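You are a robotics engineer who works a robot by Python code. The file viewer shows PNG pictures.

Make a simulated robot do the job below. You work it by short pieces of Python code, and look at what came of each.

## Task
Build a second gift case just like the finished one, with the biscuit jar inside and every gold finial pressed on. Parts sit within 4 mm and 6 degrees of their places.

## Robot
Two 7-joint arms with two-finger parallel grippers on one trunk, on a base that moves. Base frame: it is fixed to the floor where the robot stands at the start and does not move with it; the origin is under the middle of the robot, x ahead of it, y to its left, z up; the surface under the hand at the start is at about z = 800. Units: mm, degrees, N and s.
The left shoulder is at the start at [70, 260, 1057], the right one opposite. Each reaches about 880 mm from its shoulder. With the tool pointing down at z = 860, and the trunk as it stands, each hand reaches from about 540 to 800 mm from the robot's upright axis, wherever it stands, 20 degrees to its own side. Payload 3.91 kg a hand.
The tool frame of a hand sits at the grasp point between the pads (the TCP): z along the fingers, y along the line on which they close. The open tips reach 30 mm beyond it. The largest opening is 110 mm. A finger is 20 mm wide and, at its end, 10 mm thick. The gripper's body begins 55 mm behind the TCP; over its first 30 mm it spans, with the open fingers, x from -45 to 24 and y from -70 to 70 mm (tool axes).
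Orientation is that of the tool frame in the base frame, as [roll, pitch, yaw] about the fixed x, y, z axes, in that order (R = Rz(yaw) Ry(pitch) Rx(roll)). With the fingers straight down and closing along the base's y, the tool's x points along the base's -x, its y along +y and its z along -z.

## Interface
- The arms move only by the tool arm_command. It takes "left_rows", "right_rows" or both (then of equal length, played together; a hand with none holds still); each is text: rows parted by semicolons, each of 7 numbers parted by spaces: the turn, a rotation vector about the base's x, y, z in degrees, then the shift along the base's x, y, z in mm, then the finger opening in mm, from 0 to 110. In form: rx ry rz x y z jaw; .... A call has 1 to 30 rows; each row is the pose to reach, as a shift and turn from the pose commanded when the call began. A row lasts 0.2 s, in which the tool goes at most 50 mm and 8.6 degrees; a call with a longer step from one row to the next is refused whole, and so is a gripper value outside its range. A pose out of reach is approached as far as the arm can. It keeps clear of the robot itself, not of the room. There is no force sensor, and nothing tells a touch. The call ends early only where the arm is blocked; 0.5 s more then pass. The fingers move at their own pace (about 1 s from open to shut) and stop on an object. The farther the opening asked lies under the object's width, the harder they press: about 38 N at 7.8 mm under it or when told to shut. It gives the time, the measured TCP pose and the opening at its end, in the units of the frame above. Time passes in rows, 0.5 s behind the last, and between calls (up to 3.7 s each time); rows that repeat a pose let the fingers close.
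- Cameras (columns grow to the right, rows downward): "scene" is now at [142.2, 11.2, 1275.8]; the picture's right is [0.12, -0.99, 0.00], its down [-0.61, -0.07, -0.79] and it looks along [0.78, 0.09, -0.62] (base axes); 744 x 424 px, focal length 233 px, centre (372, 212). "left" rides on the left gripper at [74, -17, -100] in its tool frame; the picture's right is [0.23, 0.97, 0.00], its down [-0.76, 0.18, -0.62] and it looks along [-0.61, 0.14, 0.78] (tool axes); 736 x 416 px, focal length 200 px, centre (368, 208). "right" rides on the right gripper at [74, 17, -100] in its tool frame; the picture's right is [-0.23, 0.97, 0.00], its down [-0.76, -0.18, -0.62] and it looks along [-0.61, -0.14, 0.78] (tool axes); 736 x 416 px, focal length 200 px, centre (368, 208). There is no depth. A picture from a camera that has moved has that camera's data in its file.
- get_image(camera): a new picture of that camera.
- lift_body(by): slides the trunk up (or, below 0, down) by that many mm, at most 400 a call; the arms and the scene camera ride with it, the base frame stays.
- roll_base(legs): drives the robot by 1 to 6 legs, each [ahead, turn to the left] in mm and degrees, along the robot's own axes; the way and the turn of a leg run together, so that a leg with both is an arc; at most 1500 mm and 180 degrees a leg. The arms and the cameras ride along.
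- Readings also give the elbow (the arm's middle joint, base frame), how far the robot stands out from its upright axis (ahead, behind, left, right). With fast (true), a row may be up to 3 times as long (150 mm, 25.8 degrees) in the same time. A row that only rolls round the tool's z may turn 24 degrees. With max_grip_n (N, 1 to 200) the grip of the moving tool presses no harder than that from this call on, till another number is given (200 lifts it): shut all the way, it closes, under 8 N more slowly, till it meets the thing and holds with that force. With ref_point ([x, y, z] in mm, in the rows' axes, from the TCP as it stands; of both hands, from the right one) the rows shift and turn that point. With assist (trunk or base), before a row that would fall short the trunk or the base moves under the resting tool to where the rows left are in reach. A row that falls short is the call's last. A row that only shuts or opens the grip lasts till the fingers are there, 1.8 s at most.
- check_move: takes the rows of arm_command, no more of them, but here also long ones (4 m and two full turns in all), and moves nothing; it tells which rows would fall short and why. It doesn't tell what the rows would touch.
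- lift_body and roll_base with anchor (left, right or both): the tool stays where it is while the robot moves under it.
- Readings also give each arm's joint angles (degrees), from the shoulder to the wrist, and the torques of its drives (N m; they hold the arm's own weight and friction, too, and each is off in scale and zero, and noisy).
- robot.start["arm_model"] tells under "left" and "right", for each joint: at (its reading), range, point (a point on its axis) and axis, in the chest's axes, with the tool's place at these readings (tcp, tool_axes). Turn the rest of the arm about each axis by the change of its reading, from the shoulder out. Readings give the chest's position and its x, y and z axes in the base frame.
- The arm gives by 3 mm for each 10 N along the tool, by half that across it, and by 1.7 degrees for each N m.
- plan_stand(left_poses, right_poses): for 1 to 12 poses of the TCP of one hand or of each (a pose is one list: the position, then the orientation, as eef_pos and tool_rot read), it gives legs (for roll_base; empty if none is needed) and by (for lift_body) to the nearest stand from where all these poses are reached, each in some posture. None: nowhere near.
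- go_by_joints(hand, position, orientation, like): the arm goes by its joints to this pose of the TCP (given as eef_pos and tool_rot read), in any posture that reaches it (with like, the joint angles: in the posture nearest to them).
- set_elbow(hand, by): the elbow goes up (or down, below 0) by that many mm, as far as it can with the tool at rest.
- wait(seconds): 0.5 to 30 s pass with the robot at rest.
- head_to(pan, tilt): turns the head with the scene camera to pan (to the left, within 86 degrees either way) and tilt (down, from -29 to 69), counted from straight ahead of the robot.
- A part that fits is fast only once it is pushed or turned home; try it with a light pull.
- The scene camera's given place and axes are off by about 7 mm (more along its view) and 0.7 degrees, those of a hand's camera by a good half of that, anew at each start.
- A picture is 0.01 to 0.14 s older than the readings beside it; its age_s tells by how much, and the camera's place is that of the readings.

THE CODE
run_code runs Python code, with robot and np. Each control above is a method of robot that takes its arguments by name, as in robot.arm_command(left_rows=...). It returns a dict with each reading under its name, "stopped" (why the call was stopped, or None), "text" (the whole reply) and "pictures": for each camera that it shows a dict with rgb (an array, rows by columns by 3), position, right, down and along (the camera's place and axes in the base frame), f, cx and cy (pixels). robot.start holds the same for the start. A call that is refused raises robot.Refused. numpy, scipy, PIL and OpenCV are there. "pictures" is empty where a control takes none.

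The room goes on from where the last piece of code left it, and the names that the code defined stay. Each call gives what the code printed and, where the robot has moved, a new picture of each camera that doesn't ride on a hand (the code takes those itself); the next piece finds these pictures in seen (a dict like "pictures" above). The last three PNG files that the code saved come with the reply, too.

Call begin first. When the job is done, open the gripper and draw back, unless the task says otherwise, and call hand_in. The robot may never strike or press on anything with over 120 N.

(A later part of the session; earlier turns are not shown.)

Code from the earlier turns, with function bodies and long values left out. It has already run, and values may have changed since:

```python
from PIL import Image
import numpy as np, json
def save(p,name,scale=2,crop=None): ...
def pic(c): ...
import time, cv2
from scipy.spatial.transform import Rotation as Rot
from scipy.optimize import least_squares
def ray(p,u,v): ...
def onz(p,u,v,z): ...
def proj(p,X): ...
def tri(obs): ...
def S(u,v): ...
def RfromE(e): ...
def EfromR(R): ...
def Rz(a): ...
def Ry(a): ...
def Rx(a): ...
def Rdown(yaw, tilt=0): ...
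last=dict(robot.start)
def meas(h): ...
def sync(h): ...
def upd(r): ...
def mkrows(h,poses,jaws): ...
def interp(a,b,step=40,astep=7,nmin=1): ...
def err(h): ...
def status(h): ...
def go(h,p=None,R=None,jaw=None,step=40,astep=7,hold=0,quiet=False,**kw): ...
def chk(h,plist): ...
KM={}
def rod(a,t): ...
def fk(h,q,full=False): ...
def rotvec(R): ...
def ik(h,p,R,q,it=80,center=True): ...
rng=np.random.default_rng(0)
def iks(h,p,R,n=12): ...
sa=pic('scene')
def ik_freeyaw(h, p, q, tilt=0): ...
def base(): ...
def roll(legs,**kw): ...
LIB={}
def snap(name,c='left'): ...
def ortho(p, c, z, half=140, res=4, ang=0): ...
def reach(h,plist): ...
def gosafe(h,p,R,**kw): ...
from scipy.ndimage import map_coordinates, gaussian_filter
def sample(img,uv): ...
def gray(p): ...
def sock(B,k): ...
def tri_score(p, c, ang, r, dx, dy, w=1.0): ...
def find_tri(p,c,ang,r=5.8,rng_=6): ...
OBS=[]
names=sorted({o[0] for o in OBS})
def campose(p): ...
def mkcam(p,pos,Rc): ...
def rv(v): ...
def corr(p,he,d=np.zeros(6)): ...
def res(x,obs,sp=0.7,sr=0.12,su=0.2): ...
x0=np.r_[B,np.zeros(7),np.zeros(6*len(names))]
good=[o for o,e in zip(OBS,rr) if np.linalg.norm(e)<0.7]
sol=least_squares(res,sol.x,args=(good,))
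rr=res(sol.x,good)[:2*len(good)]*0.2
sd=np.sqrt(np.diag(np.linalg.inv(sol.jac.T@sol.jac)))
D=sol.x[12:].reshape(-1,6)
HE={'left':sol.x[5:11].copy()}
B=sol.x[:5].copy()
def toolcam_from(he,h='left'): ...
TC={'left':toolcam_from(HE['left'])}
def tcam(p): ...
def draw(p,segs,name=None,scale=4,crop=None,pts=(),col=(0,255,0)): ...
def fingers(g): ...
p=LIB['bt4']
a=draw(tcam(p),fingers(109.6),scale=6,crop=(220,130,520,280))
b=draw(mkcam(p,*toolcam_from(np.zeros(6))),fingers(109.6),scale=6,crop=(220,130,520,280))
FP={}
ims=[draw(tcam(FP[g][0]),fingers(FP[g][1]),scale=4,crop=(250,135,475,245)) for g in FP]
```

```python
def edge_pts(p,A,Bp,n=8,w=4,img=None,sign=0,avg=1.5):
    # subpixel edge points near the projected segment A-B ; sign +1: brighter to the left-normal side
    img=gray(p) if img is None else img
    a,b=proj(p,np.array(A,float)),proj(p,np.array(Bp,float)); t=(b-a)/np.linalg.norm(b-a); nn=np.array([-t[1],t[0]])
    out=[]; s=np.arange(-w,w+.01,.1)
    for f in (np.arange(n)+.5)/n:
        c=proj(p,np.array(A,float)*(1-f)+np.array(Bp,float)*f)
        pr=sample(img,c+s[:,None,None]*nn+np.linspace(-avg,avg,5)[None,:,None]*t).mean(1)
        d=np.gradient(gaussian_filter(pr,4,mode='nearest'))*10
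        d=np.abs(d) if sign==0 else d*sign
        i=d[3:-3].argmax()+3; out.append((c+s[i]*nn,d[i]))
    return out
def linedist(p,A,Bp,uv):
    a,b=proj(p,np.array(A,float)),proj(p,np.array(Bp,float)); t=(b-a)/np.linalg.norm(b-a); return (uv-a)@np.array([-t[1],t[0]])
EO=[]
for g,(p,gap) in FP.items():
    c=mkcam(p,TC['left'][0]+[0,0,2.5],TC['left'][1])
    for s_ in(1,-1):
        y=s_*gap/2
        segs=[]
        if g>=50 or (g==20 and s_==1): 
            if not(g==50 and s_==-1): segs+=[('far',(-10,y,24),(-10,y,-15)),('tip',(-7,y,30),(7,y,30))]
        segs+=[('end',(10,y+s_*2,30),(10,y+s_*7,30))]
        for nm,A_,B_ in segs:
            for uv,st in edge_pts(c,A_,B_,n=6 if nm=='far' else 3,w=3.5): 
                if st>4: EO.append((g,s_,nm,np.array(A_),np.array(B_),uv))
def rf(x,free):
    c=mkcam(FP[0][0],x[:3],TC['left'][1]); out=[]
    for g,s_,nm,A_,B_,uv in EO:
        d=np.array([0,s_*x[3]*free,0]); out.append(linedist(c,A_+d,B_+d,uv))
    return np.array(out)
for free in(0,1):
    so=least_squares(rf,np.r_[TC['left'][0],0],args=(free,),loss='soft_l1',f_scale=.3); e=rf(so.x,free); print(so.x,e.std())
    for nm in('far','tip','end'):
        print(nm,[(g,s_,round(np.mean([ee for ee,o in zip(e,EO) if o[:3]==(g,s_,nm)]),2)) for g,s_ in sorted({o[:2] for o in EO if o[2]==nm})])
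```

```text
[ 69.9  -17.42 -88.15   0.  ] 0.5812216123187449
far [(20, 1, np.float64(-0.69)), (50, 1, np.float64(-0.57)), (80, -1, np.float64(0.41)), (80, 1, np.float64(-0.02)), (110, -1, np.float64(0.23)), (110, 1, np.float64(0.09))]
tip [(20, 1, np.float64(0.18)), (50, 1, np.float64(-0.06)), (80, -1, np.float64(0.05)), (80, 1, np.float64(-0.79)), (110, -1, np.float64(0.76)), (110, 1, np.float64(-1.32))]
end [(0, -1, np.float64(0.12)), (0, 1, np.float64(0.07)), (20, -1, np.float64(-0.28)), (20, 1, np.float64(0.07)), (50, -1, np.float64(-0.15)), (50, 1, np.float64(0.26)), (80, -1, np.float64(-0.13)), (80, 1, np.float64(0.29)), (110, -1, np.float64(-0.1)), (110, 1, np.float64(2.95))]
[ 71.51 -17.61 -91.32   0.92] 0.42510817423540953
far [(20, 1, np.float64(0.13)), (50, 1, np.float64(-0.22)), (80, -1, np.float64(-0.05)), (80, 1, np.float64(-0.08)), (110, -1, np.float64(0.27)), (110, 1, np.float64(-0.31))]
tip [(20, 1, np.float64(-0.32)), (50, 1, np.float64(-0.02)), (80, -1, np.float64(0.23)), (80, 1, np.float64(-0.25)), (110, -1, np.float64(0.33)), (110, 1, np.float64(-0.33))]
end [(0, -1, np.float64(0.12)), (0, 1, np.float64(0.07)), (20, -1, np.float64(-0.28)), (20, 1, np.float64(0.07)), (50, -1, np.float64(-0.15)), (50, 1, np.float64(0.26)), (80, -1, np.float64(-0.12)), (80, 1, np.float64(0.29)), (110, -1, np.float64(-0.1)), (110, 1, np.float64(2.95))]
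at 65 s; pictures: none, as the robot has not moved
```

```python
def res2(x,obs):
    tc=toolcam0[0]+toolcam0[1]@x[5:8]
    return np.r_[res(x,obs),(tc-[71.7,-17.65,-92.5])/[.6,.25,1.0]]
toolcam0=toolcam_from(np.zeros(6))
sol=least_squares(res2,sol.x,args=(good,)); HE={'left':sol.x[5:11].copy()}; B=sol.x[:5].copy(); TC={'left':toolcam_from(HE['left'])}
print(B,HE,TC['left'][0])
for z in (-220,-350,-470):
    print('z',z,'phi:',' '.join('%8d'%a for a in range(20,111,10)))
    for r_ in (500,560,620,680,740,800,850,890):
        row=[]
        for a in range(20,111,10):
            q,e,m,yaw=ik_freeyaw('left',np.array([r_*np.cos(np.radians(a)),r_*np.sin(np.radians(a)),z]),[90,20+a*.6,-115,90,-65,0,0])
            row.append('%3d/%4d'%(m,yaw) if e<2 else '    .   ')
        print('%11d'%r_,' '.join(row))
```

```text
[724.64 530.08 827.26 -33.16 109.75] {'left': array([-0.36, -3.93,  7.56, -0.07,  0.03, -0.05])} [ 71.75 -17.69 -93.01]
z -220 phi:       20       30       40       50       60       70       80       90      100      110
        500  17/ 179  14/-177   7/-172     .        .        .        .        .      0/ -52     .   
        560  16/-167  13/-163   9/-157   2/-150     .      1/-121   1/-102     .     10/ -59     .   
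        620  14/-154  12/-150   9/-144   2/-135     .     14/-111  14/ -94   2/ -75   8/ -64   1/ -50
        680  12/-140  11/-137   8/-131   2/-122     .     26/-102  17/ -86   7/ -69   4/ -61   1/ -49
        740  11/-122  10/-122   8/-118   3/-109     .     28/ -94  22/ -79  13/ -62   5/ -49   0/ -37
        800     .        .      7/-101   4/ -95     .     28/ -85  27/ -72  20/ -56  12/ -37   6/ -14
        850     .        .        .      3/ -78   0/ -70     .     32/ -66  27/ -50  22/ -28  10/ -13
        890     .        .        .        .        .        .        .     34/ -45  18/ -36     .   
z -350 phi:       20       30       40       50       60       70       80       90      100      110
        500  17/-174  15/-170  13/-165   7/-158   1/-147     .      0/-101   3/ -77   5/ -56     .   
        560  17/-161  15/-157  14/-151  11/-143   9/-131  10/-115  10/ -96  12/ -76  10/ -58     .   
        620  16/-149  15/-145  14/-139  11/-130  10/-118  22/-105  21/ -89  17/ -72  10/ -58   0/ -43
        680  15/-135  15/-133  14/-127  12/-118  10/-106  24/ -96  31/ -83  18/ -67   9/ -53   0/ -38
        740  12/-123  14/-118  14/-114  13/-106  10/ -95  20/ -85  34/ -76  22/ -59  10/ -41   1/ -24
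        800     .        .     12/ -98  13/ -93  11/ -83  15/ -72  33/ -68  29/ -51  17/ -28   9/  -2
        850     .        .        .     13/ -78  12/ -70  12/ -59  29/ -58  27/ -45  16/ -15     .   
        890     .        .        .        .      8/ -71  15/ -50  18/ -40  16/ -72     .        .   
z -470 phi:       20       30       40       50       60       70       80       90      100      110
        500  18/-160  18/-156  19/-149  20/-140  19/-128  16/-111  16/ -93   2/ -66     .        .   
        560  18/-149  19/-144  20/-138  22/-129  28/-118  25/-105  24/ -92   7/ -62   1/ -47     .   
        620  18/-136  19/-133  20/-127  23/-119  30/-109  35/-100  34/ -91  11/ -56   3/ -43     .   
        680  17/-118  19/-120  20/-116  23/-109  29/-100  45/ -93  45/ -88  14/ -49   4/ -35     .   
        740     .     19/-103  20/-103  22/ -98  28/ -91  41/ -86  50/ -85  17/ -37   8/ -21   0/  -2
        800     .        .     15/-103  21/ -83  25/ -79  36/ -76  53/ -81   9/ -16  10/   8     .   
        850     .        .        .      2/-105  21/ -71  30/ -62  46/ -74  15/  37  14/  76     .   
        890     .        .        .        .        .     13/ -85  19/ -76     .        .        .
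at 65 s; pictures: none, as the robot has not moved
```

```python
sc=seen['scene']
print('shelf left corner',tri([(sa,293/2,421/2),(sc,135,24)]))
n1=np.cross(ray(sa,295/2,423/2),ray(sa,980/2,436/2)); n2=np.cross(ray(sc,137,26),ray(sc,743,70))
for y in(500,0): print(y,np.linalg.solve(np.array([n1,n2,[0,1,0]]),[n1@sa['position'],n2@sc['position'],y]))
go('left',p=(720,420,1070),R=Rdown(-30),jaw=110)
def turn_to(H):
    d=(H-base()[1]+180)%360-180
    if abs(d)>1: roll([[0,float(d)]])
turn_to(-50)
chk('left',[((720,420,1070),Rdown(-30))])
```

```text
shelf left corner (array([1110.71, 1357.66, 1386.34]), [array([-0.9, -0.1]), array([1.3, 0.3])])
500 [ 951.55  500.   1396.92]
0 [ 854.26    0.   1406.87]
left pos [717.9, 419.4, 1069.7] err [-2.1 -0.6 -0.3] [ 0.17 -0.1   0.2 ] gap 110.0 q [113.6, 46.7, -119.7, 110.4, -73.3, 10.6, 135.3] stop None
base [159.2, 198.7, -50.6] (array([ 158.6,  196.4, 1296.4]), np.float64(-50.400575445127394)) None
left hand would fall short: row 1 (row 1: joint 3, 5 at its end (1 is at the shoulder); short by 167.0 mm and 16.0 degrees; another posture of the arm reaches the last pose; with assist the robot looks for a place from which the rows are in reach)
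at 69 s; pictures: scene
```

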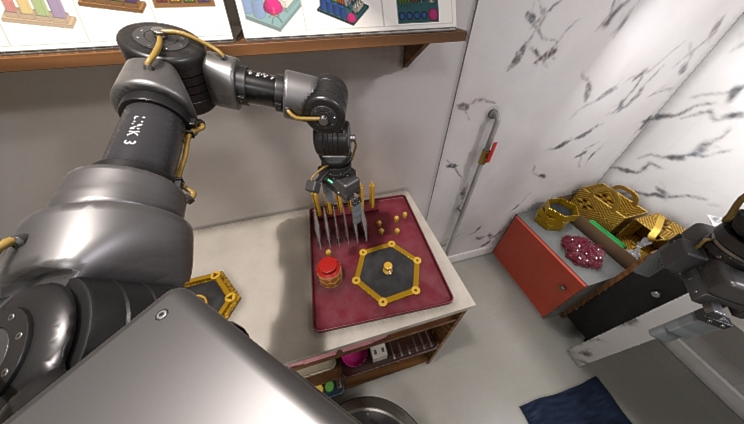

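```python
sc2=seen['scene']
for z in(1385,1395,1405): print(z,onz(sc2,467,38,z),onz(sc,300,38,z))
for r_,z in((660,-250),(660,-400),(843,-250),(843,-400)):
  for a in(50,60,70,80):
    P=np.array([r_*np.cos(np.radians(a)),r_*np.sin(np.radians(a)),z]); seenq=[]
    for t in range(8):
        k=KM['left']
        q,e,m,yaw=ik_freeyaw('left',P,k['lo']+(k['hi']-k['lo'])*rng.uniform(.15,.85,7))
        if e<2 and m>3 and not any(np.abs(q-o).max()<25 for o in seenq):
            seenq.append(q); print(r_,z,a,np.round(q[:6]).astype(int),'m',int(m),'yaw',int(yaw),'elbow',fk('left',q,True)[2][3].round())
```

```text
1385 [ 945.91 -410.56 1385.  ] [1030.12  637.76 1385.  ]
1395 [ 889.16 -365.29 1395.  ] [ 968.62  602.06 1395.  ]
1405 [ 832.42 -320.01 1405.  ] [ 907.12  566.35 1405.  ]
660 -250 50 [-40 125  12 111 -50  14] m 21 yaw -132 elbow [237. 565. 153.]
660 -250 60 [-13 116 -15 117 -53  10] m 27 yaw -119 elbow [135. 603. 149.]
660 -250 70 [ 21 118 -53 120 -52   9] m 24 yaw -105 elbow [ 32. 606. 152.]
660 -250 70 [125  30 107 120  45  10] m 23 yaw -120 elbow [330. 475. 174.]
660 -250 70 [ -8 131 -53 121 -20  12] m 16 yaw -110 elbow [120. 563. 223.]
660 -250 80 [ 14 131 -79 121 -23  12] m 16 yaw -92 elbow [ 20. 566. 219.]
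660 -250 80 [ 43 127 -80 120 -51   9] m 19 yaw -88 elbow [-65. 580. 155.]
660 -400 50 [ 76  69 -99  98 -69  -8] m 15 yaw -118 elbow [230. 601. -46.]
660 -400 50 [ 88   1 116  99  64  -6] m 19 yaw -170 elbow [447. 297. -30.]
660 -400 60 [ 44  84 -68 104 -67 -10] m 16 yaw -107 elbow [125. 634. -40.]
660 -400 70 [ 56  99 -95 109 -52  -7] m 32 yaw -97 elbow [ 45. 639.  14.]
660 -400 70 [-54  71  40 106 -78 -15] m 5 yaw -90 elbow [ -2. 624. -82.]
660 -400 70 [  1 102 -54 110 -37  -4] m 34 yaw -101 elbow [ 87. 635.  55.]
660 -400 80 [  1 109 -81 111 -10  -1] m 33 yaw -93 elbow [ 72. 627.  97.]
660 -400 80 [ 95  51 122 109  55  -8] m 25 yaw -113 elbow [288. 571.   2.]
660 -400 80 [  44  110 -103  110  -31   -3] m 33 yaw -86 elbow [ -5. 626.  67.]
660 -400 80 [  79  115 -118  109  -52   -7] m 29 yaw -80 elbow [-65. 615.  12.]
660 -400 80 [-27 112 -67 111   6  -1] m 33 yaw -98 elbow [133. 621.  99.]
843 -250 50 [104  27 122  50  67  33] m 16 yaw 170 elbow [390. 455.  63.]
843 -250 50 [ 103   50 -126   43  -78   24] m 5 yaw -82 elbow [328. 536.  41.]
843 -250 50 [-61 137   4  62 -34  45] m 5 yaw -117 elbow [329. 516. 109.]
843 -250 60 [-47 122  -3  69 -43  38] m 19 yaw -99 elbow [237. 581. 116.]
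843 -250 70 [-28 121 -42  76 -18  40] m 25 yaw -101 elbow [175. 594. 147.]
843 -250 70 [117  47 109  69  57  31] m 26 yaw -147 elbow [284. 558.  99.]
843 -250 70 [-17 111 -27  71 -52  33] m 31 yaw -80 elbow [132. 619. 108.]
843 -250 80 [131  60  97  70  54  32] m 30 yaw -130 elbow [197. 602. 106.]
843 -250 80 [-14 119 -74  77   0  41] m 27 yaw -97 elbow [116. 605. 152.]
843 -250 80 [ 20 112 -68  71 -50  33] m 33 yaw -66 elbow [ 41. 622. 111.]
843 -400 50 [  79   44 -117   25  -66   27] m 18 yaw -79 elbow [354. 503. -70.]
843 -400 50 [ 80  34 130  25  66  27] m 16 yaw 157 elbow [364. 490. -70.]
843 -400 50 [ 55  27  21  29  63 -86] m 21 yaw 96 elbow [ 358.  442. -168.]
843 -400 50 [ 57  43   4  18 -69 -70] m 15 yaw -27 elbow [ 316.  520. -125.]
843 -400 60 [ 36  44  51  38 -74 -97] m 9 yaw -11 elbow [ 238.  539. -196.]
843 -400 60 [ 73  66 -99  43 -68  13] m 15 yaw -69 elbow [242. 594. -57.]
843 -400 70 [  19   37   65   65  -11 -106] m 8 yaw 59 elbow [ 174.  509. -267.]
843 -400 70 [ 46  82 -71  51 -67  11] m 17 yaw -59 elbow [135. 631. -50.]
843 -400 70 [  18   41   45   59   48 -107] m 7 yaw 103 elbow [ 176.  526. -249.]
843 -400 70 [ 85  52 126  53  61  16] m 20 yaw -159 elbow [282. 573. -37.]
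843 -400 80 [  2  97 -69  64 -27  31] m 49 yaw -78 elbow [ 80. 639.  18.]
843 -400 80 [   8   40   85   65  -17 -106] m 8 yaw 70 elbow [ 109.  529. -265.]
843 -400 80 [113  73 133  63  28  31] m 13 yaw -118 elbow [162. 628.  17.]
at 69 s; pictures: none, as the robot has not moved
```

```python
turn_to(-62)
status('left')
def cs(name,c='left'):
    p=snap(name,c); q=corr(p,HE[c]); LIB[name]=p; CAL[name]=q; return q
CAL={n:corr(p,HE['left']) for n,p in LIB.items()}
gosafe('left',(800,0,1050),Rdown(-30)); a=cs('t0'); save(a,'a.png')
gosafe('left',(930,0,1020),Rdown(-15)); a=cs('t1'); save(a,'b.png')
```

```text
base [159.0, 197.2, -57.4] (array([ 159. ,  196.8, 1296.4]), np.float64(-57.55429515387295)) stopped in leg 1: the robot was blocked (the scanner: something stands in an arm's way); the commanded pose is now the measured one
left pos [718.0, -28.6, 1068.2] err [0. 0. 0.] [0. 0. 0.] gap 110.0 q [114.8, 46.3, -121.5, 110.5, -72.1, 11.2, 135.5] stop stopped in leg 1: the robot was blocked (the scanner: something stands in an arm's way); the commanded pose is now the measured one
left pos [797.9, -1.6, 1053.9] err [-2.1 -1.6  3.9] [ 0.3  -0.29  0.4 ] gap 110.0 q [112.4, 52.6, -122.4, 98.0, -74.2, 11.1, 161.0] stop None
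left pos [929.4, -0.0, 1021.4] err [-0.6 -0.   1.4] [ 0.12  0.07 -0.2 ] gap 110.0 q [103.4, 46.3, -127.1, 60.0, -70.6, 21.5, 146.6] stop None
at 76 s; pictures: scene, a.png, b.png
```

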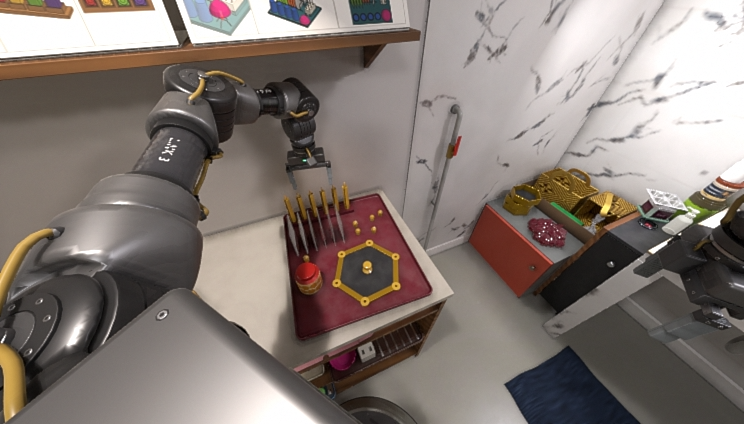

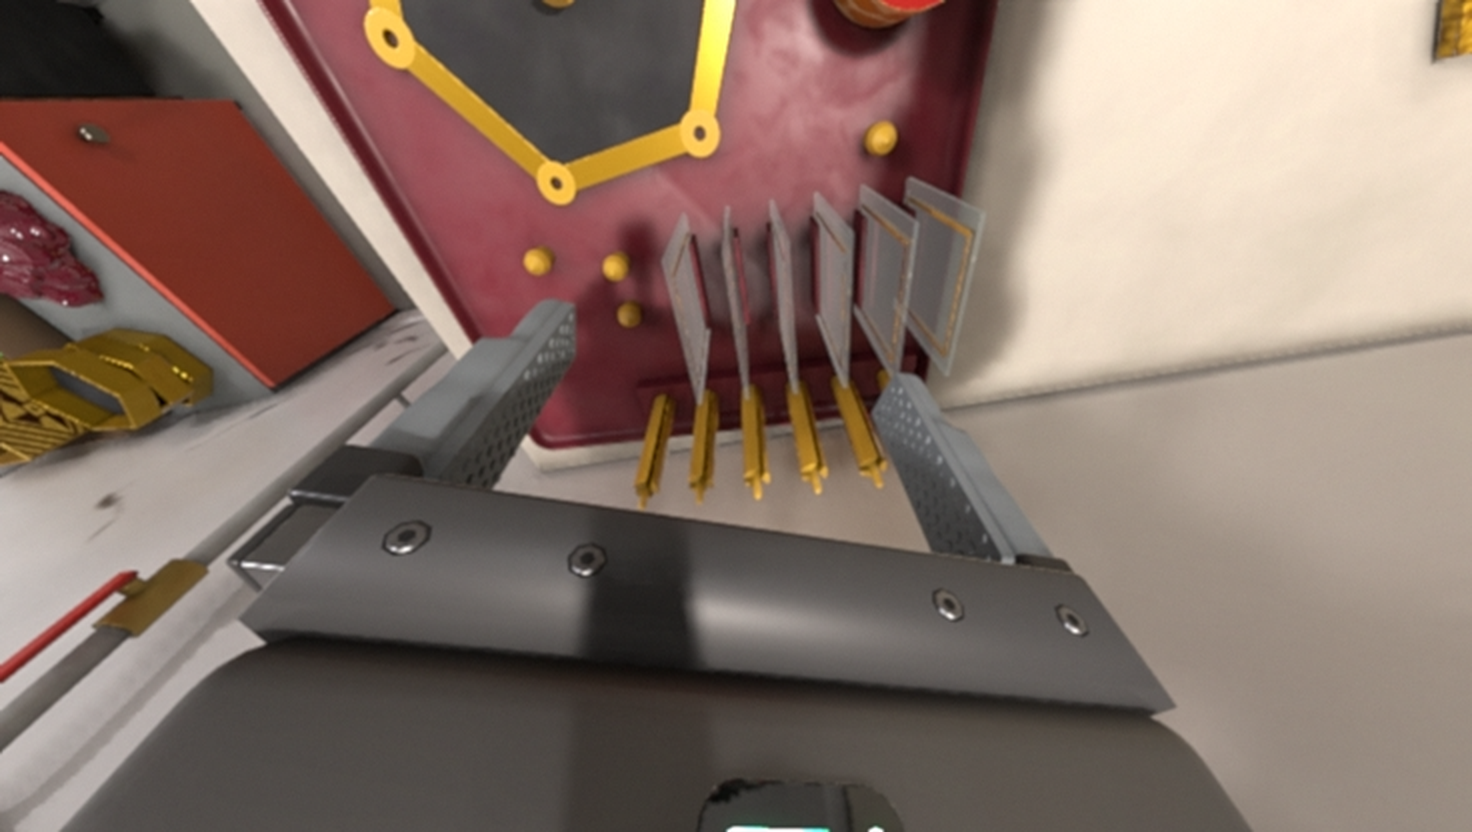

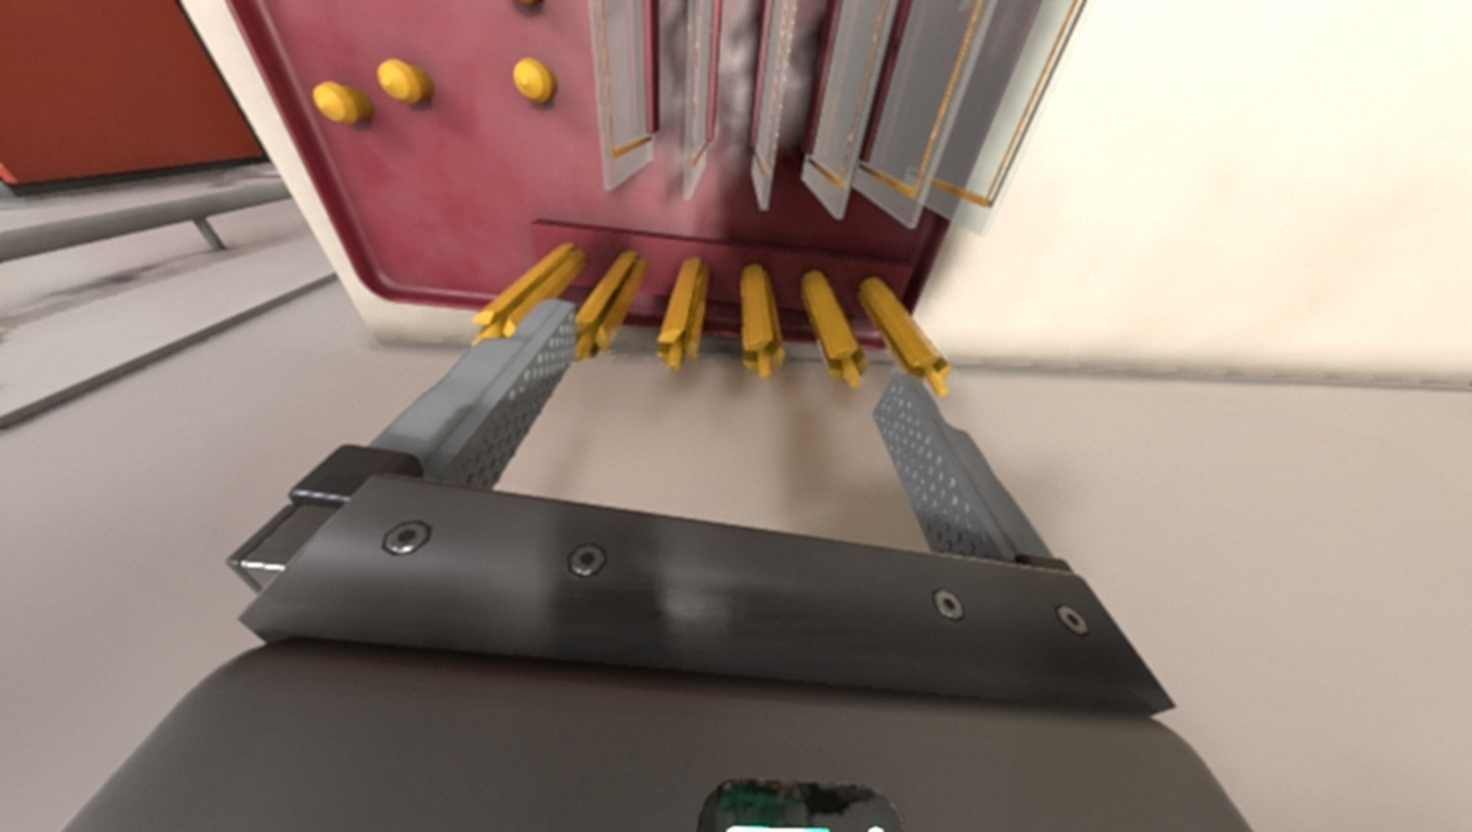

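```python
sc3=seen['scene']
print(last['left_elbow'],last['right_elbow'],last['right_eef_pos'],last['stands out'])
def links(h,q=None):
    q=last[h+'_joint angles'] if q is None else q
    p,R,pts,axs=fk(h,q,True); A=np.array(last['chest axes']).T; return pts@A.T+np.array(last['chest position'])
print(links('left',[114.8, 46.3, -121.5, 110.5, -72.1, 11.2, 135.5])); print(links('left')); print(links('right'))
print(tri([(sc2,467,38),(sc3,420,36)]))
save(CAL['t1'],'a.png',7,(225,105,485,205))
```

```text
[780.3, 180.6, 1349.2] [-27.2, -331.8, 1488.1] [204.7, -365.1, 1153.3] [634.0, 284.0, 604.0, 518.0]
[[ 354.14  237.91 1298.17]
 [ 415.16  276.68 1298.16]
 [ 522.6   260.63 1331.03]
 [ 770.9   192.96 1401.13]
 [ 703.31  -21.78 1336.78]
 [ 716.68  -28.93 1260.76]
 [ 716.84  -28.9  1205.76]]
[[ 354.14  237.91 1298.17]
 [ 415.16  276.68 1298.16]
 [ 525.33  256.33 1316.31]
 [ 779.71  181.28 1344.7 ]
 [ 901.84   -8.89 1283.54]
 [ 928.65    0.14 1211.37]
 [ 928.56    0.28 1156.37]]
[[  37.13   36.47 1298.2 ]
 [ -23.98   -2.36 1298.21]
 [ -33.78  -99.   1356.94]
 [ -27.26 -331.36 1487.68]
 [ 194.79 -335.4  1413.46]
 [ 204.06 -365.86 1342.76]
 [ 204.12 -365.71 1287.76]]
(array([ 696.98, -211.96, 1430.14]), [array([ 0.2, -0.9]), array([-0.1,  0.9])])
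at 76 s; pictures: a.png
```

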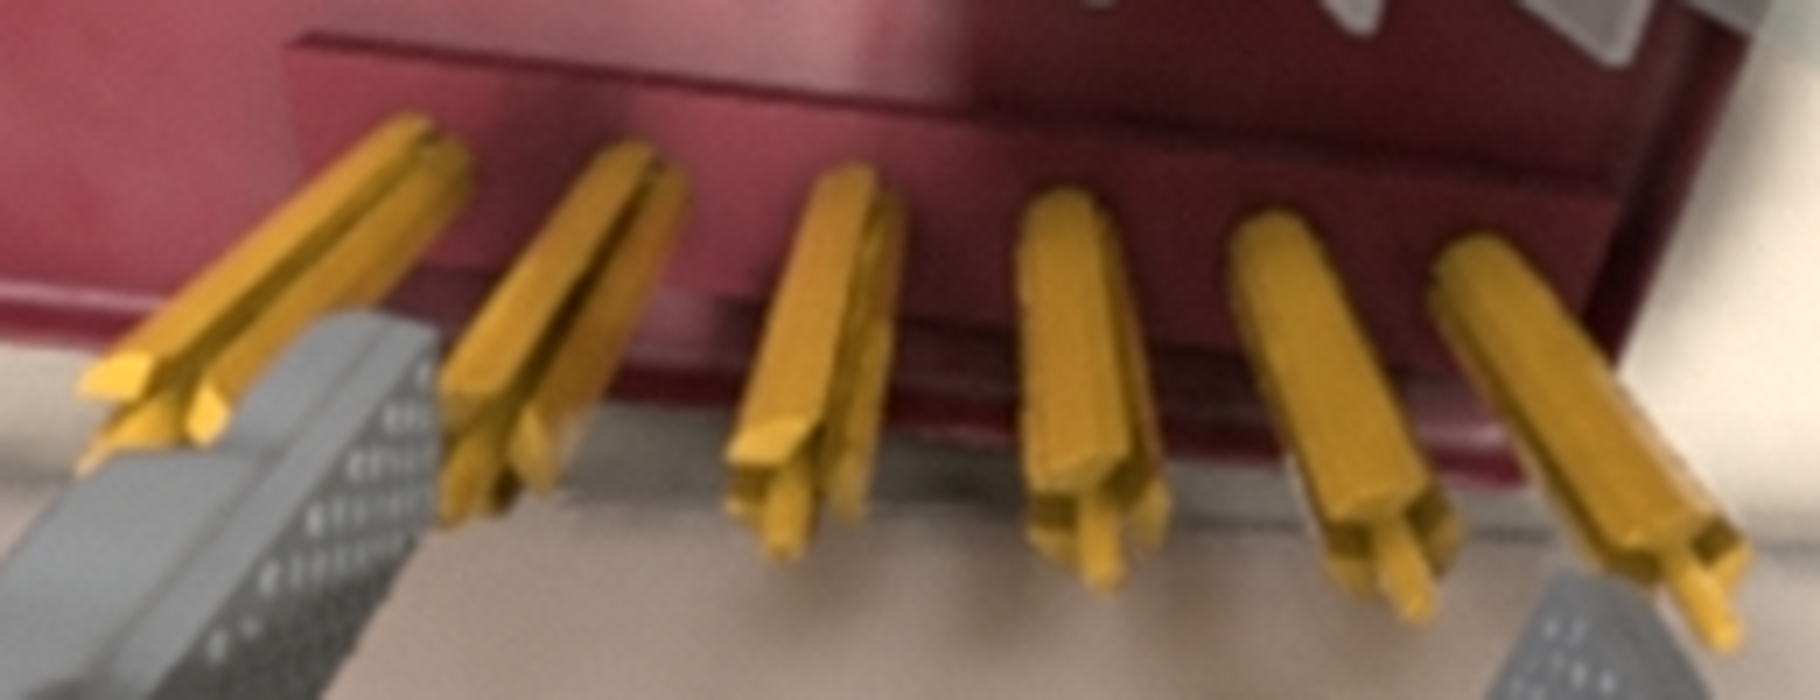

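```python
a=draw(sc3,[],scale=8,crop=(330,0,450,90)); b=draw(sa,[],scale=8,crop=(130,160,250,250))
Image.fromarray(np.hstack([a,b])).save('a.png')
print(onz(sc3,548,330,900),onz(sc3,548,330,800))
```

```text
[ 239.96 -358.81  900.  ] [ 236.17 -436.82  800.  ]
at 76 s; pictures: a.png
```

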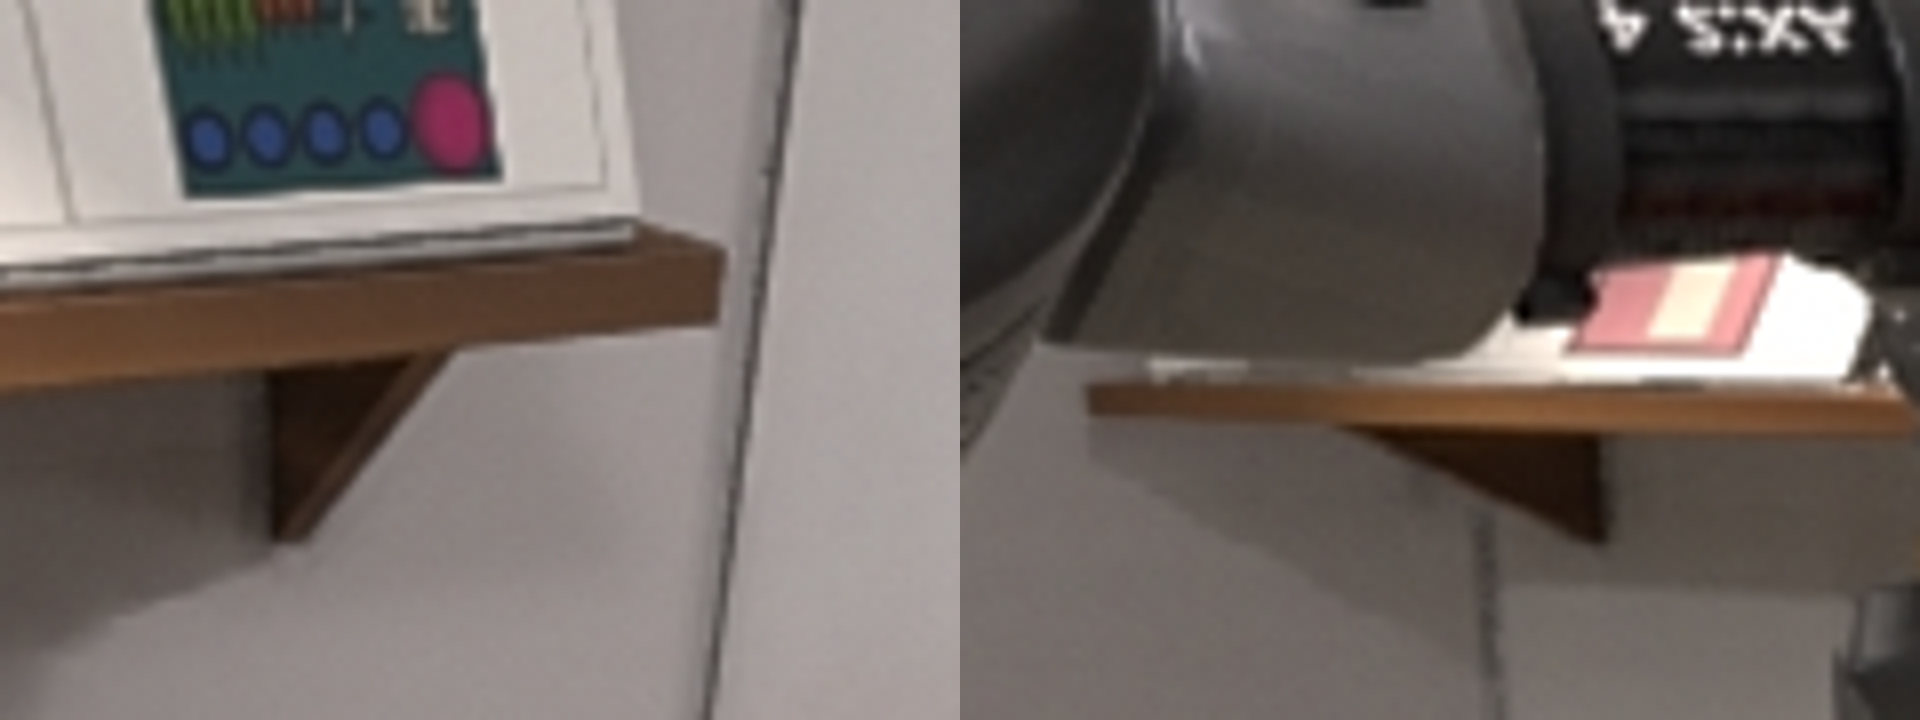

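```python
nw=np.array([1,-0.066,0]);nw/=np.linalg.norm(nw); tw=np.array([-nw[1],nw[0],0])
def onplane(p,u,v,n,P0):
    d=ray(p,u,v); return p['position']+d*((P0-p['position'])@n)/(d@n)
W0=np.array([1056,0,0.])
A_=onplane(sa,210.6,227.5,nw,W0); F_=onplane(sa,177.5,213,tw,A_); print(A_,F_,(W0-F_)@nw)
A_=onplane(sc3,330+303/8,540/8,nw,W0); F_=onplane(sc3,330+460/8,350/8,tw,A_); print(A_,F_,(W0-F_)@nw)
for d in(100,130,160,190): print(d,onplane(sc3,330+720/8,322/8,nw,W0-d*nw),onplane(sa,130+(1090-960)/8,160+415/8,nw,W0-d*nw))
upd(robot.head_to(pan=-35,tilt=25)); sr=pic('scene'); save(sr,'a.png')
upd(robot.head_to(pan=35,tilt=45))
```

```text
[1121.41  991.09 1306.49] [ 973.02 1000.89 1391.01] 148.7191081581024
[1037.92 -273.89 1302.82] [ 903.73 -265.03 1386.06] 134.48244940612554
100 [ 930.12 -388.82 1381.34] [1038.55 1254.05 1386.33]
130 [ 901.48 -367.23 1386.69] [1005.45 1208.05 1389.88]
160 [ 872.84 -345.65 1392.05] [ 972.35 1162.04 1393.42]
190 [ 844.2  -324.07 1397.4 ] [ 939.25 1116.04 1396.96]
at 79 s; pictures: scene, a.png
```

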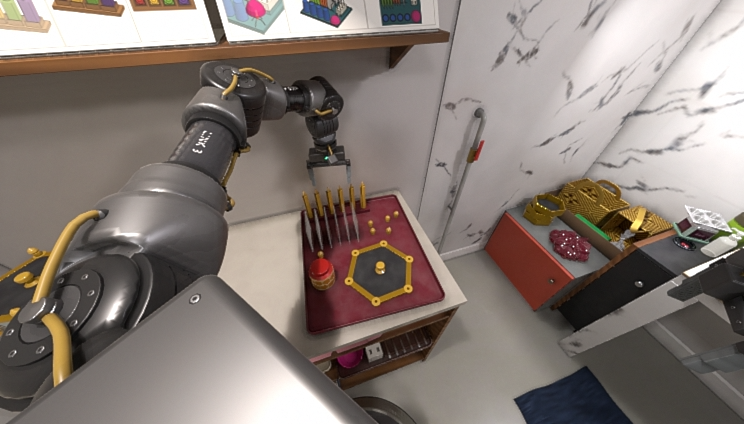

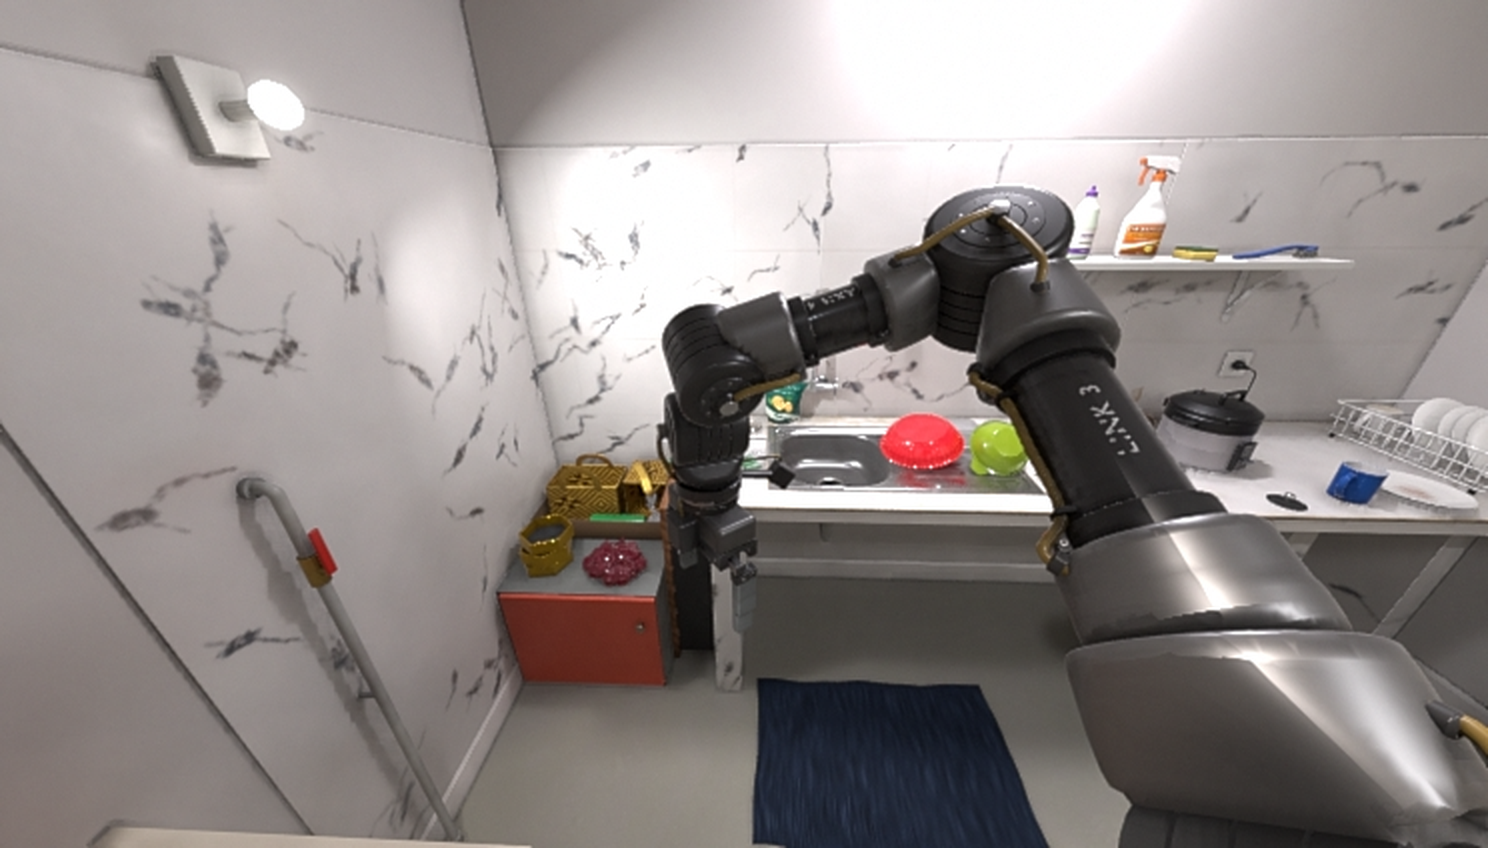

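```python
def shelfclear(P=None):
    P=links('left') if P is None else P
    out=[]
    for a,b,r0,r1 in[(P[3],P[3],80,80),(P[3],P[4],60,55),(P[4],P[5],60,55)]:
        for f in np.linspace(0,1,6):
            X=a+(b-a)*f; d=(W0-X)@nw-185; dz=1388-X[2]
            out.append(np.hypot(max(d,0),max(dz,0))-(r0+(r1-r0)*f))
    return round(min(out))
print(shelfclear())
t0,t1=CAL['t0'],CAL['t1']
Z=lambda u,v:(225+u/7,105+v/7)
for a,b in[((785,552),(757,494)),((1103,578),(819,490)),((1418,612),(880,485))]:
    print(tri([(t1,*Z(*a)),(t0,b[0]/2,b[1]/2)]))
print('pane far top corners')
for a,b in[((607,189),(701,404)),((687,199),(749,398)),((764,210),(797,392)),((840,219),(845,386)),((913,227),(897,380)),((984,236),(947,375))]:
    print(tri([(t1,a[0]/2,a[1]/2),(t0,b[0]/2,b[1]/2)]))
print('rack corner',tri([(t1,*Z(288,45)),(t0,638/2,386/2)]))
```

```text
26
(array([955.94, -31.4 , 947.49]), [array([ 0.2, -0. ]), array([-0.2,  0. ])])
(array([959.32,  13.5 , 951.83]), [array([1.1, 0.2]), array([-0.8, -0. ])])
(array([966.57,  57.24, 951.87]), [array([0.6, 0.2]), array([-0.4, -0.1])])
pane far top corners
(array([882.65, -52.9 , 920.09]), [array([ 1.5, -0. ]), array([-0.8,  0.3])])
(array([887.98, -19.21, 918.9 ]), [array([1.5, 0.1]), array([-0.9,  0.2])])
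(array([894.06,  14.35, 916.65]), [array([1.1, 0.2]), array([-0.7,  0.1])])
(array([898.96,  48.17, 916.38]), [array([0.2, 0. ]), array([-0.1, -0. ])])
(array([903.61,  82.53, 916.83]), [array([0.7, 0.2]), array([-0.5, -0.1])])
(array([908.15, 115.18, 918.42]), [array([0.2, 0.1]), array([-0.1, -0. ])])
rack corner (array([ 916.52, -139.15,  815.17]), [array([ 1.2, -0.2]), array([-0.7,  0.4])])
at 79 s; pictures: none, as the robot has not moved
```

```python
go('left',p=(880,0,1010),R=Rdown(-90),astep=12); print(shelfclear())
go('left',p=(885,0,1000),R=Rdown(-187),astep=12); print(shelfclear())
ims=[]
for i,y in enumerate((-80,10,95)):
    if gosafe('left',(885+0.12*y,y+8,995),Rdown(-187)):
        a=cs('pt%d'%i); print(shelfclear(),a['position']); ims.append(ortho(a,(960+.12*y,y-10),936,60,5))
Image.fromarray(np.hstack(ims)).save('a.png'); save(CAL['pt1'],'b.png')
```

```text
Traceback (most recent call last):
  File "code28", line 2, in <module>
    go('left',p=(880,0,1010),R=Rdown(-90),astep=12); print(shelfclear())
    ~~^^^^^^^^^^^^^^^^^^^^^^^^^^^^^^^^^^^^^^^^^^^^^
  File "code3", line 42, in go
    r=upd(robot.arm_command(**{h+'_rows':mkrows(h,ch,[JAW[h]]*len(ch))},**kw))
          ~~~~~~~~~~~~~~~~~^^^^^^^^^^^^^^^^^^^^^^^^^^^^^^^^^^^^^^^^^^^^^^^^^^
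Refused: row 1 steps farther than a row can; nothing moved
at 79 s; pictures: scene
```

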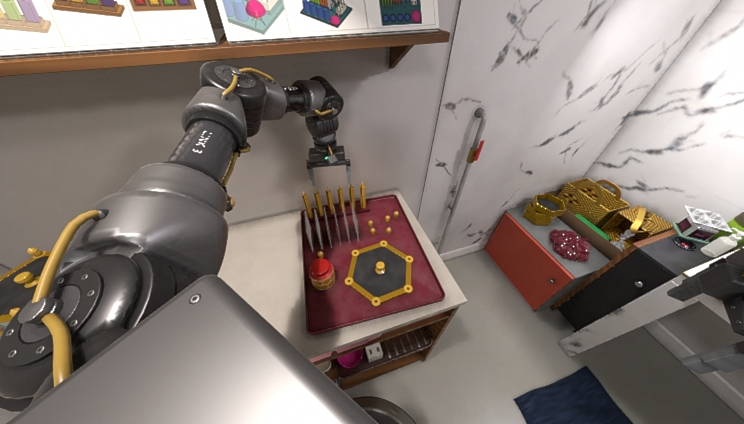

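```python
go('left',p=(880,0,1010),R=Rdown(-90),astep=8); print(shelfclear())
go('left',p=(885,0,1000),R=Rdown(-187),astep=8); print(shelfclear())
ims=[]
for i,y in enumerate((-80,10,95)):
    if gosafe('left',(885+0.12*y,y+8,995),Rdown(-187)):
        a=cs('pt%d'%i); print(shelfclear(),a['position']); ims.append(ortho(a,(960+.12*y,y-10),936,60,5))
Image.fromarray(np.hstack(ims)).save('a.png'); save(CAL['pt1'],'b.png')
```

```text
left pos [880.2, 0.4, 1010.3] err [0.2 0.4 0.3] [-0.  -0.4 -0.2] gap 110.0 q [107.1, 49.7, -128.9, 77.5, -67.1, 15.8, 84.7] stop None
26
left pos [885.5, 0.6, 1001.9] err [0.5 0.6 1.9] [-0.09  0.11 -0.1 ] gap 110.0 q [104.8, 49.5, -127.7, 75.2, -66.6, 15.9, -13.7] stop None
28
left pos [875.2, -75.2, 993.9] err [-0.2 -3.2 -1.1] [-0.09  0.11  0.1 ] gap 110.0 q [100.0, 37.6, -126.5, 61.8, -66.2, 21.0, -13.3] stop None
50 [ 948.32  -66.74 1087.14]
left pos [885.2, 17.8, 994.3] err [-1.  -0.2 -0.7] [-0.09  0.11  0.1 ] gap 110.0 q [104.1, 52.5, -126.1, 77.3, -67.4, 13.7, -14.5] stop None
29 [ 959.91   26.77 1087.25]
left pos [894.4, 103.5, 995.0] err [-2.   0.5  0. ] [-0.2   0.02  0.1 ] gap 110.0 q [110.4, 64.5, -130.4, 85.7, -68.7, 10.3, -19.2] stop None
30 [ 968.12  111.96 1088.54]
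at 89 s; pictures: scene, a.png, b.png
```

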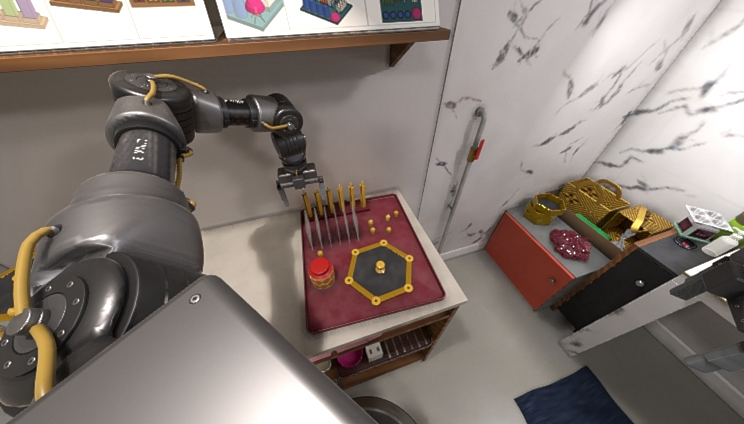

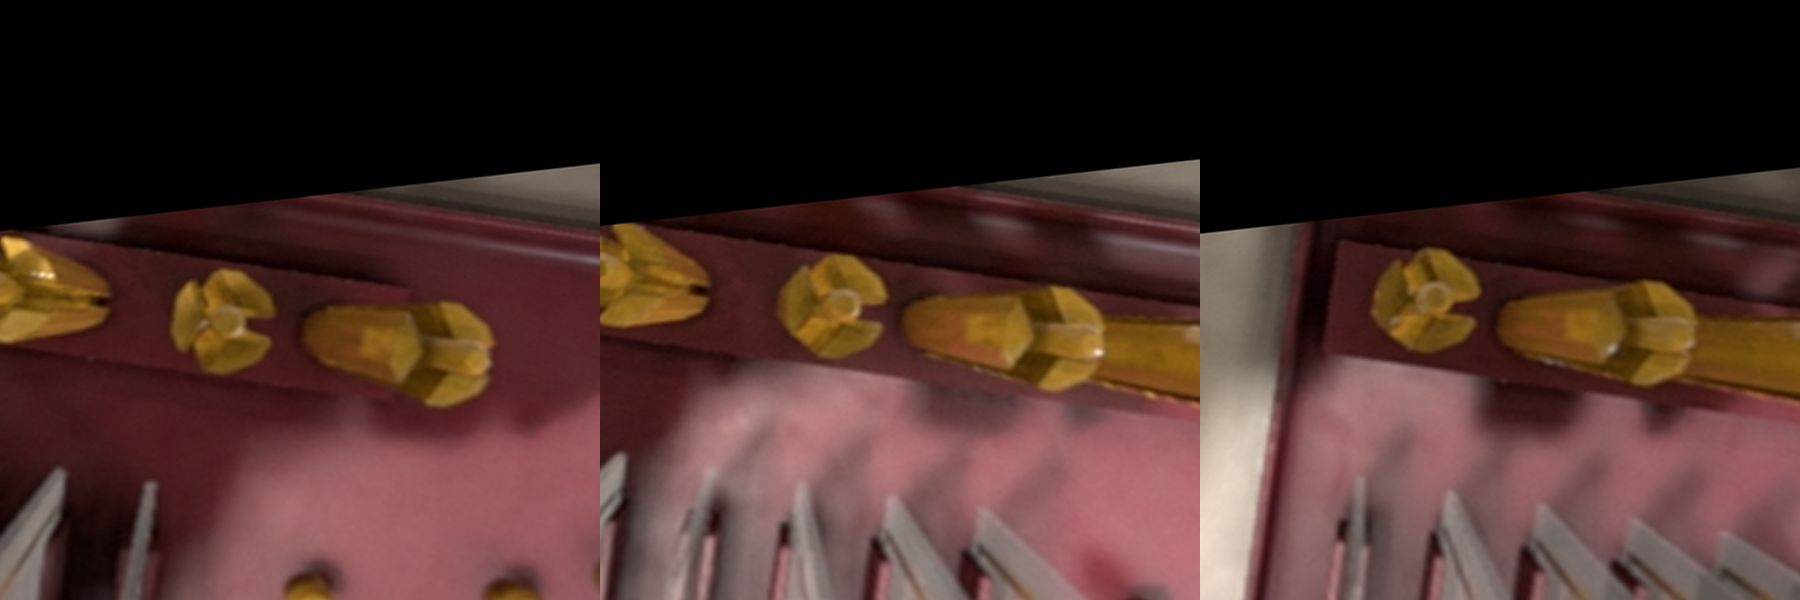

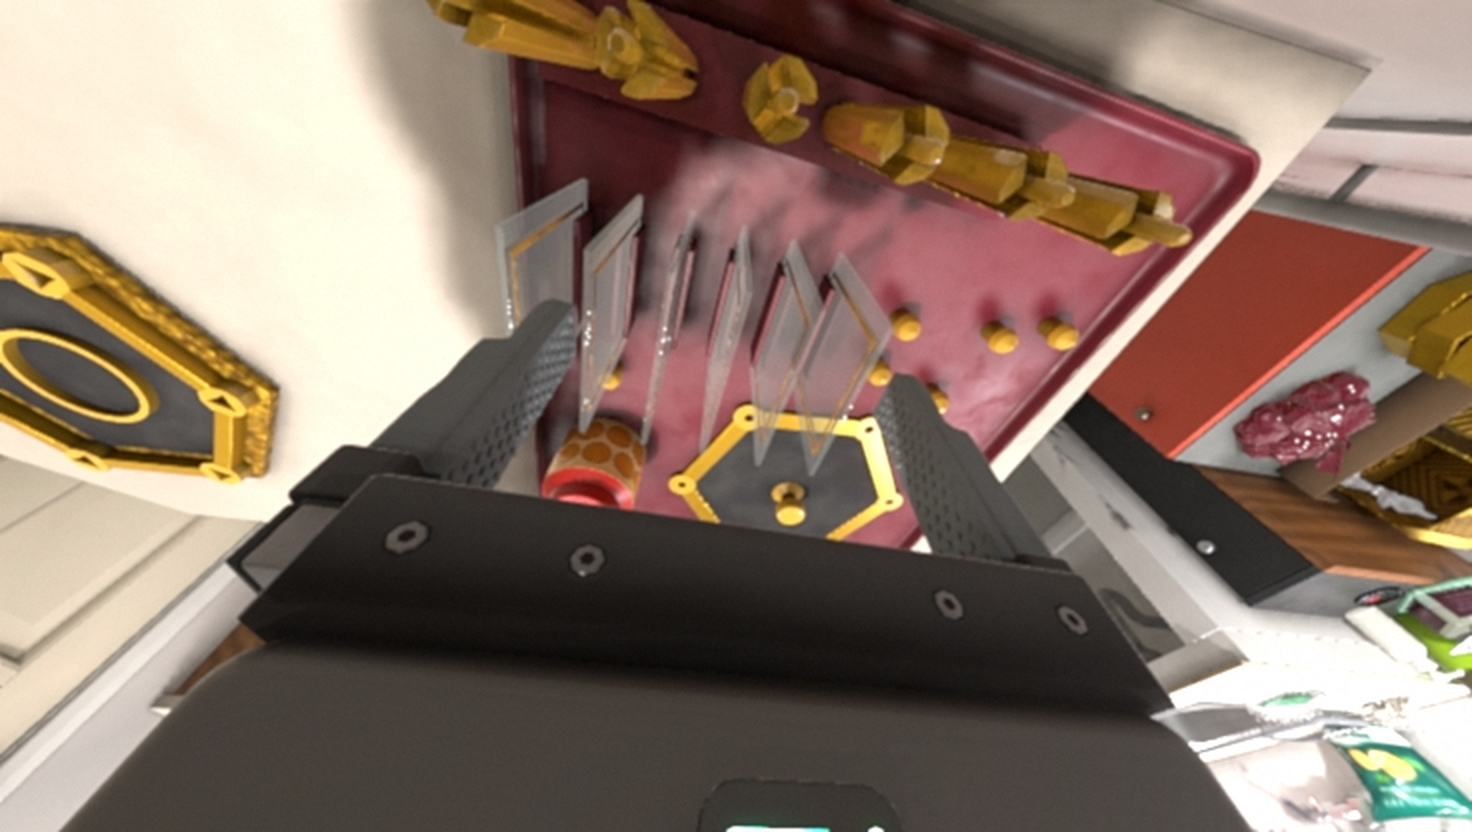

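```python
def enh(im,g=0.7,k=1.0):
    x=im.astype(float); x=(x-x.min())/(np.percentile(x,99.8)-x.min()); return (np.clip(x,0,1)**g*255).astype(np.uint8)
def grid(im,half,res,step=5):
    im=im.copy()
    for t in np.arange(-half//step*step,half+1,step):
        i=int(round((t+half)*res))
        if 0<=i<im.shape[0]: im[i,:12]=(0,255,0); im[:12,i]=(0,255,0); im[i,-12:]=(0,255,0); im[-12:,i]=(0,255,0)
    c=int(half*res); im[c-4:c+5,c]=(0,255,255); im[c,c-4:c+5]=(0,255,255)
    return im
ims=[]
for n,c in(('pt0',(946,-75)),('pt1',(959.5,13)),('pt2',(971.5,99))):
    ims.append(grid(enh(ortho(CAL[n],c,936,15,20,ang=-7)),15,20))
Image.fromarray(np.hstack(ims)).save('a.png')
Image.fromarray(enh(draw(CAL['pt1'],[],scale=7,crop=(350,10,610,140)))).save('b.png')
Image.fromarray(enh(draw(CAL['b1'],[],scale=5,crop=(480,150,736,416)))).save('c.png')
```

```text
at 89 s; pictures: a.png, b.png, c.png
```

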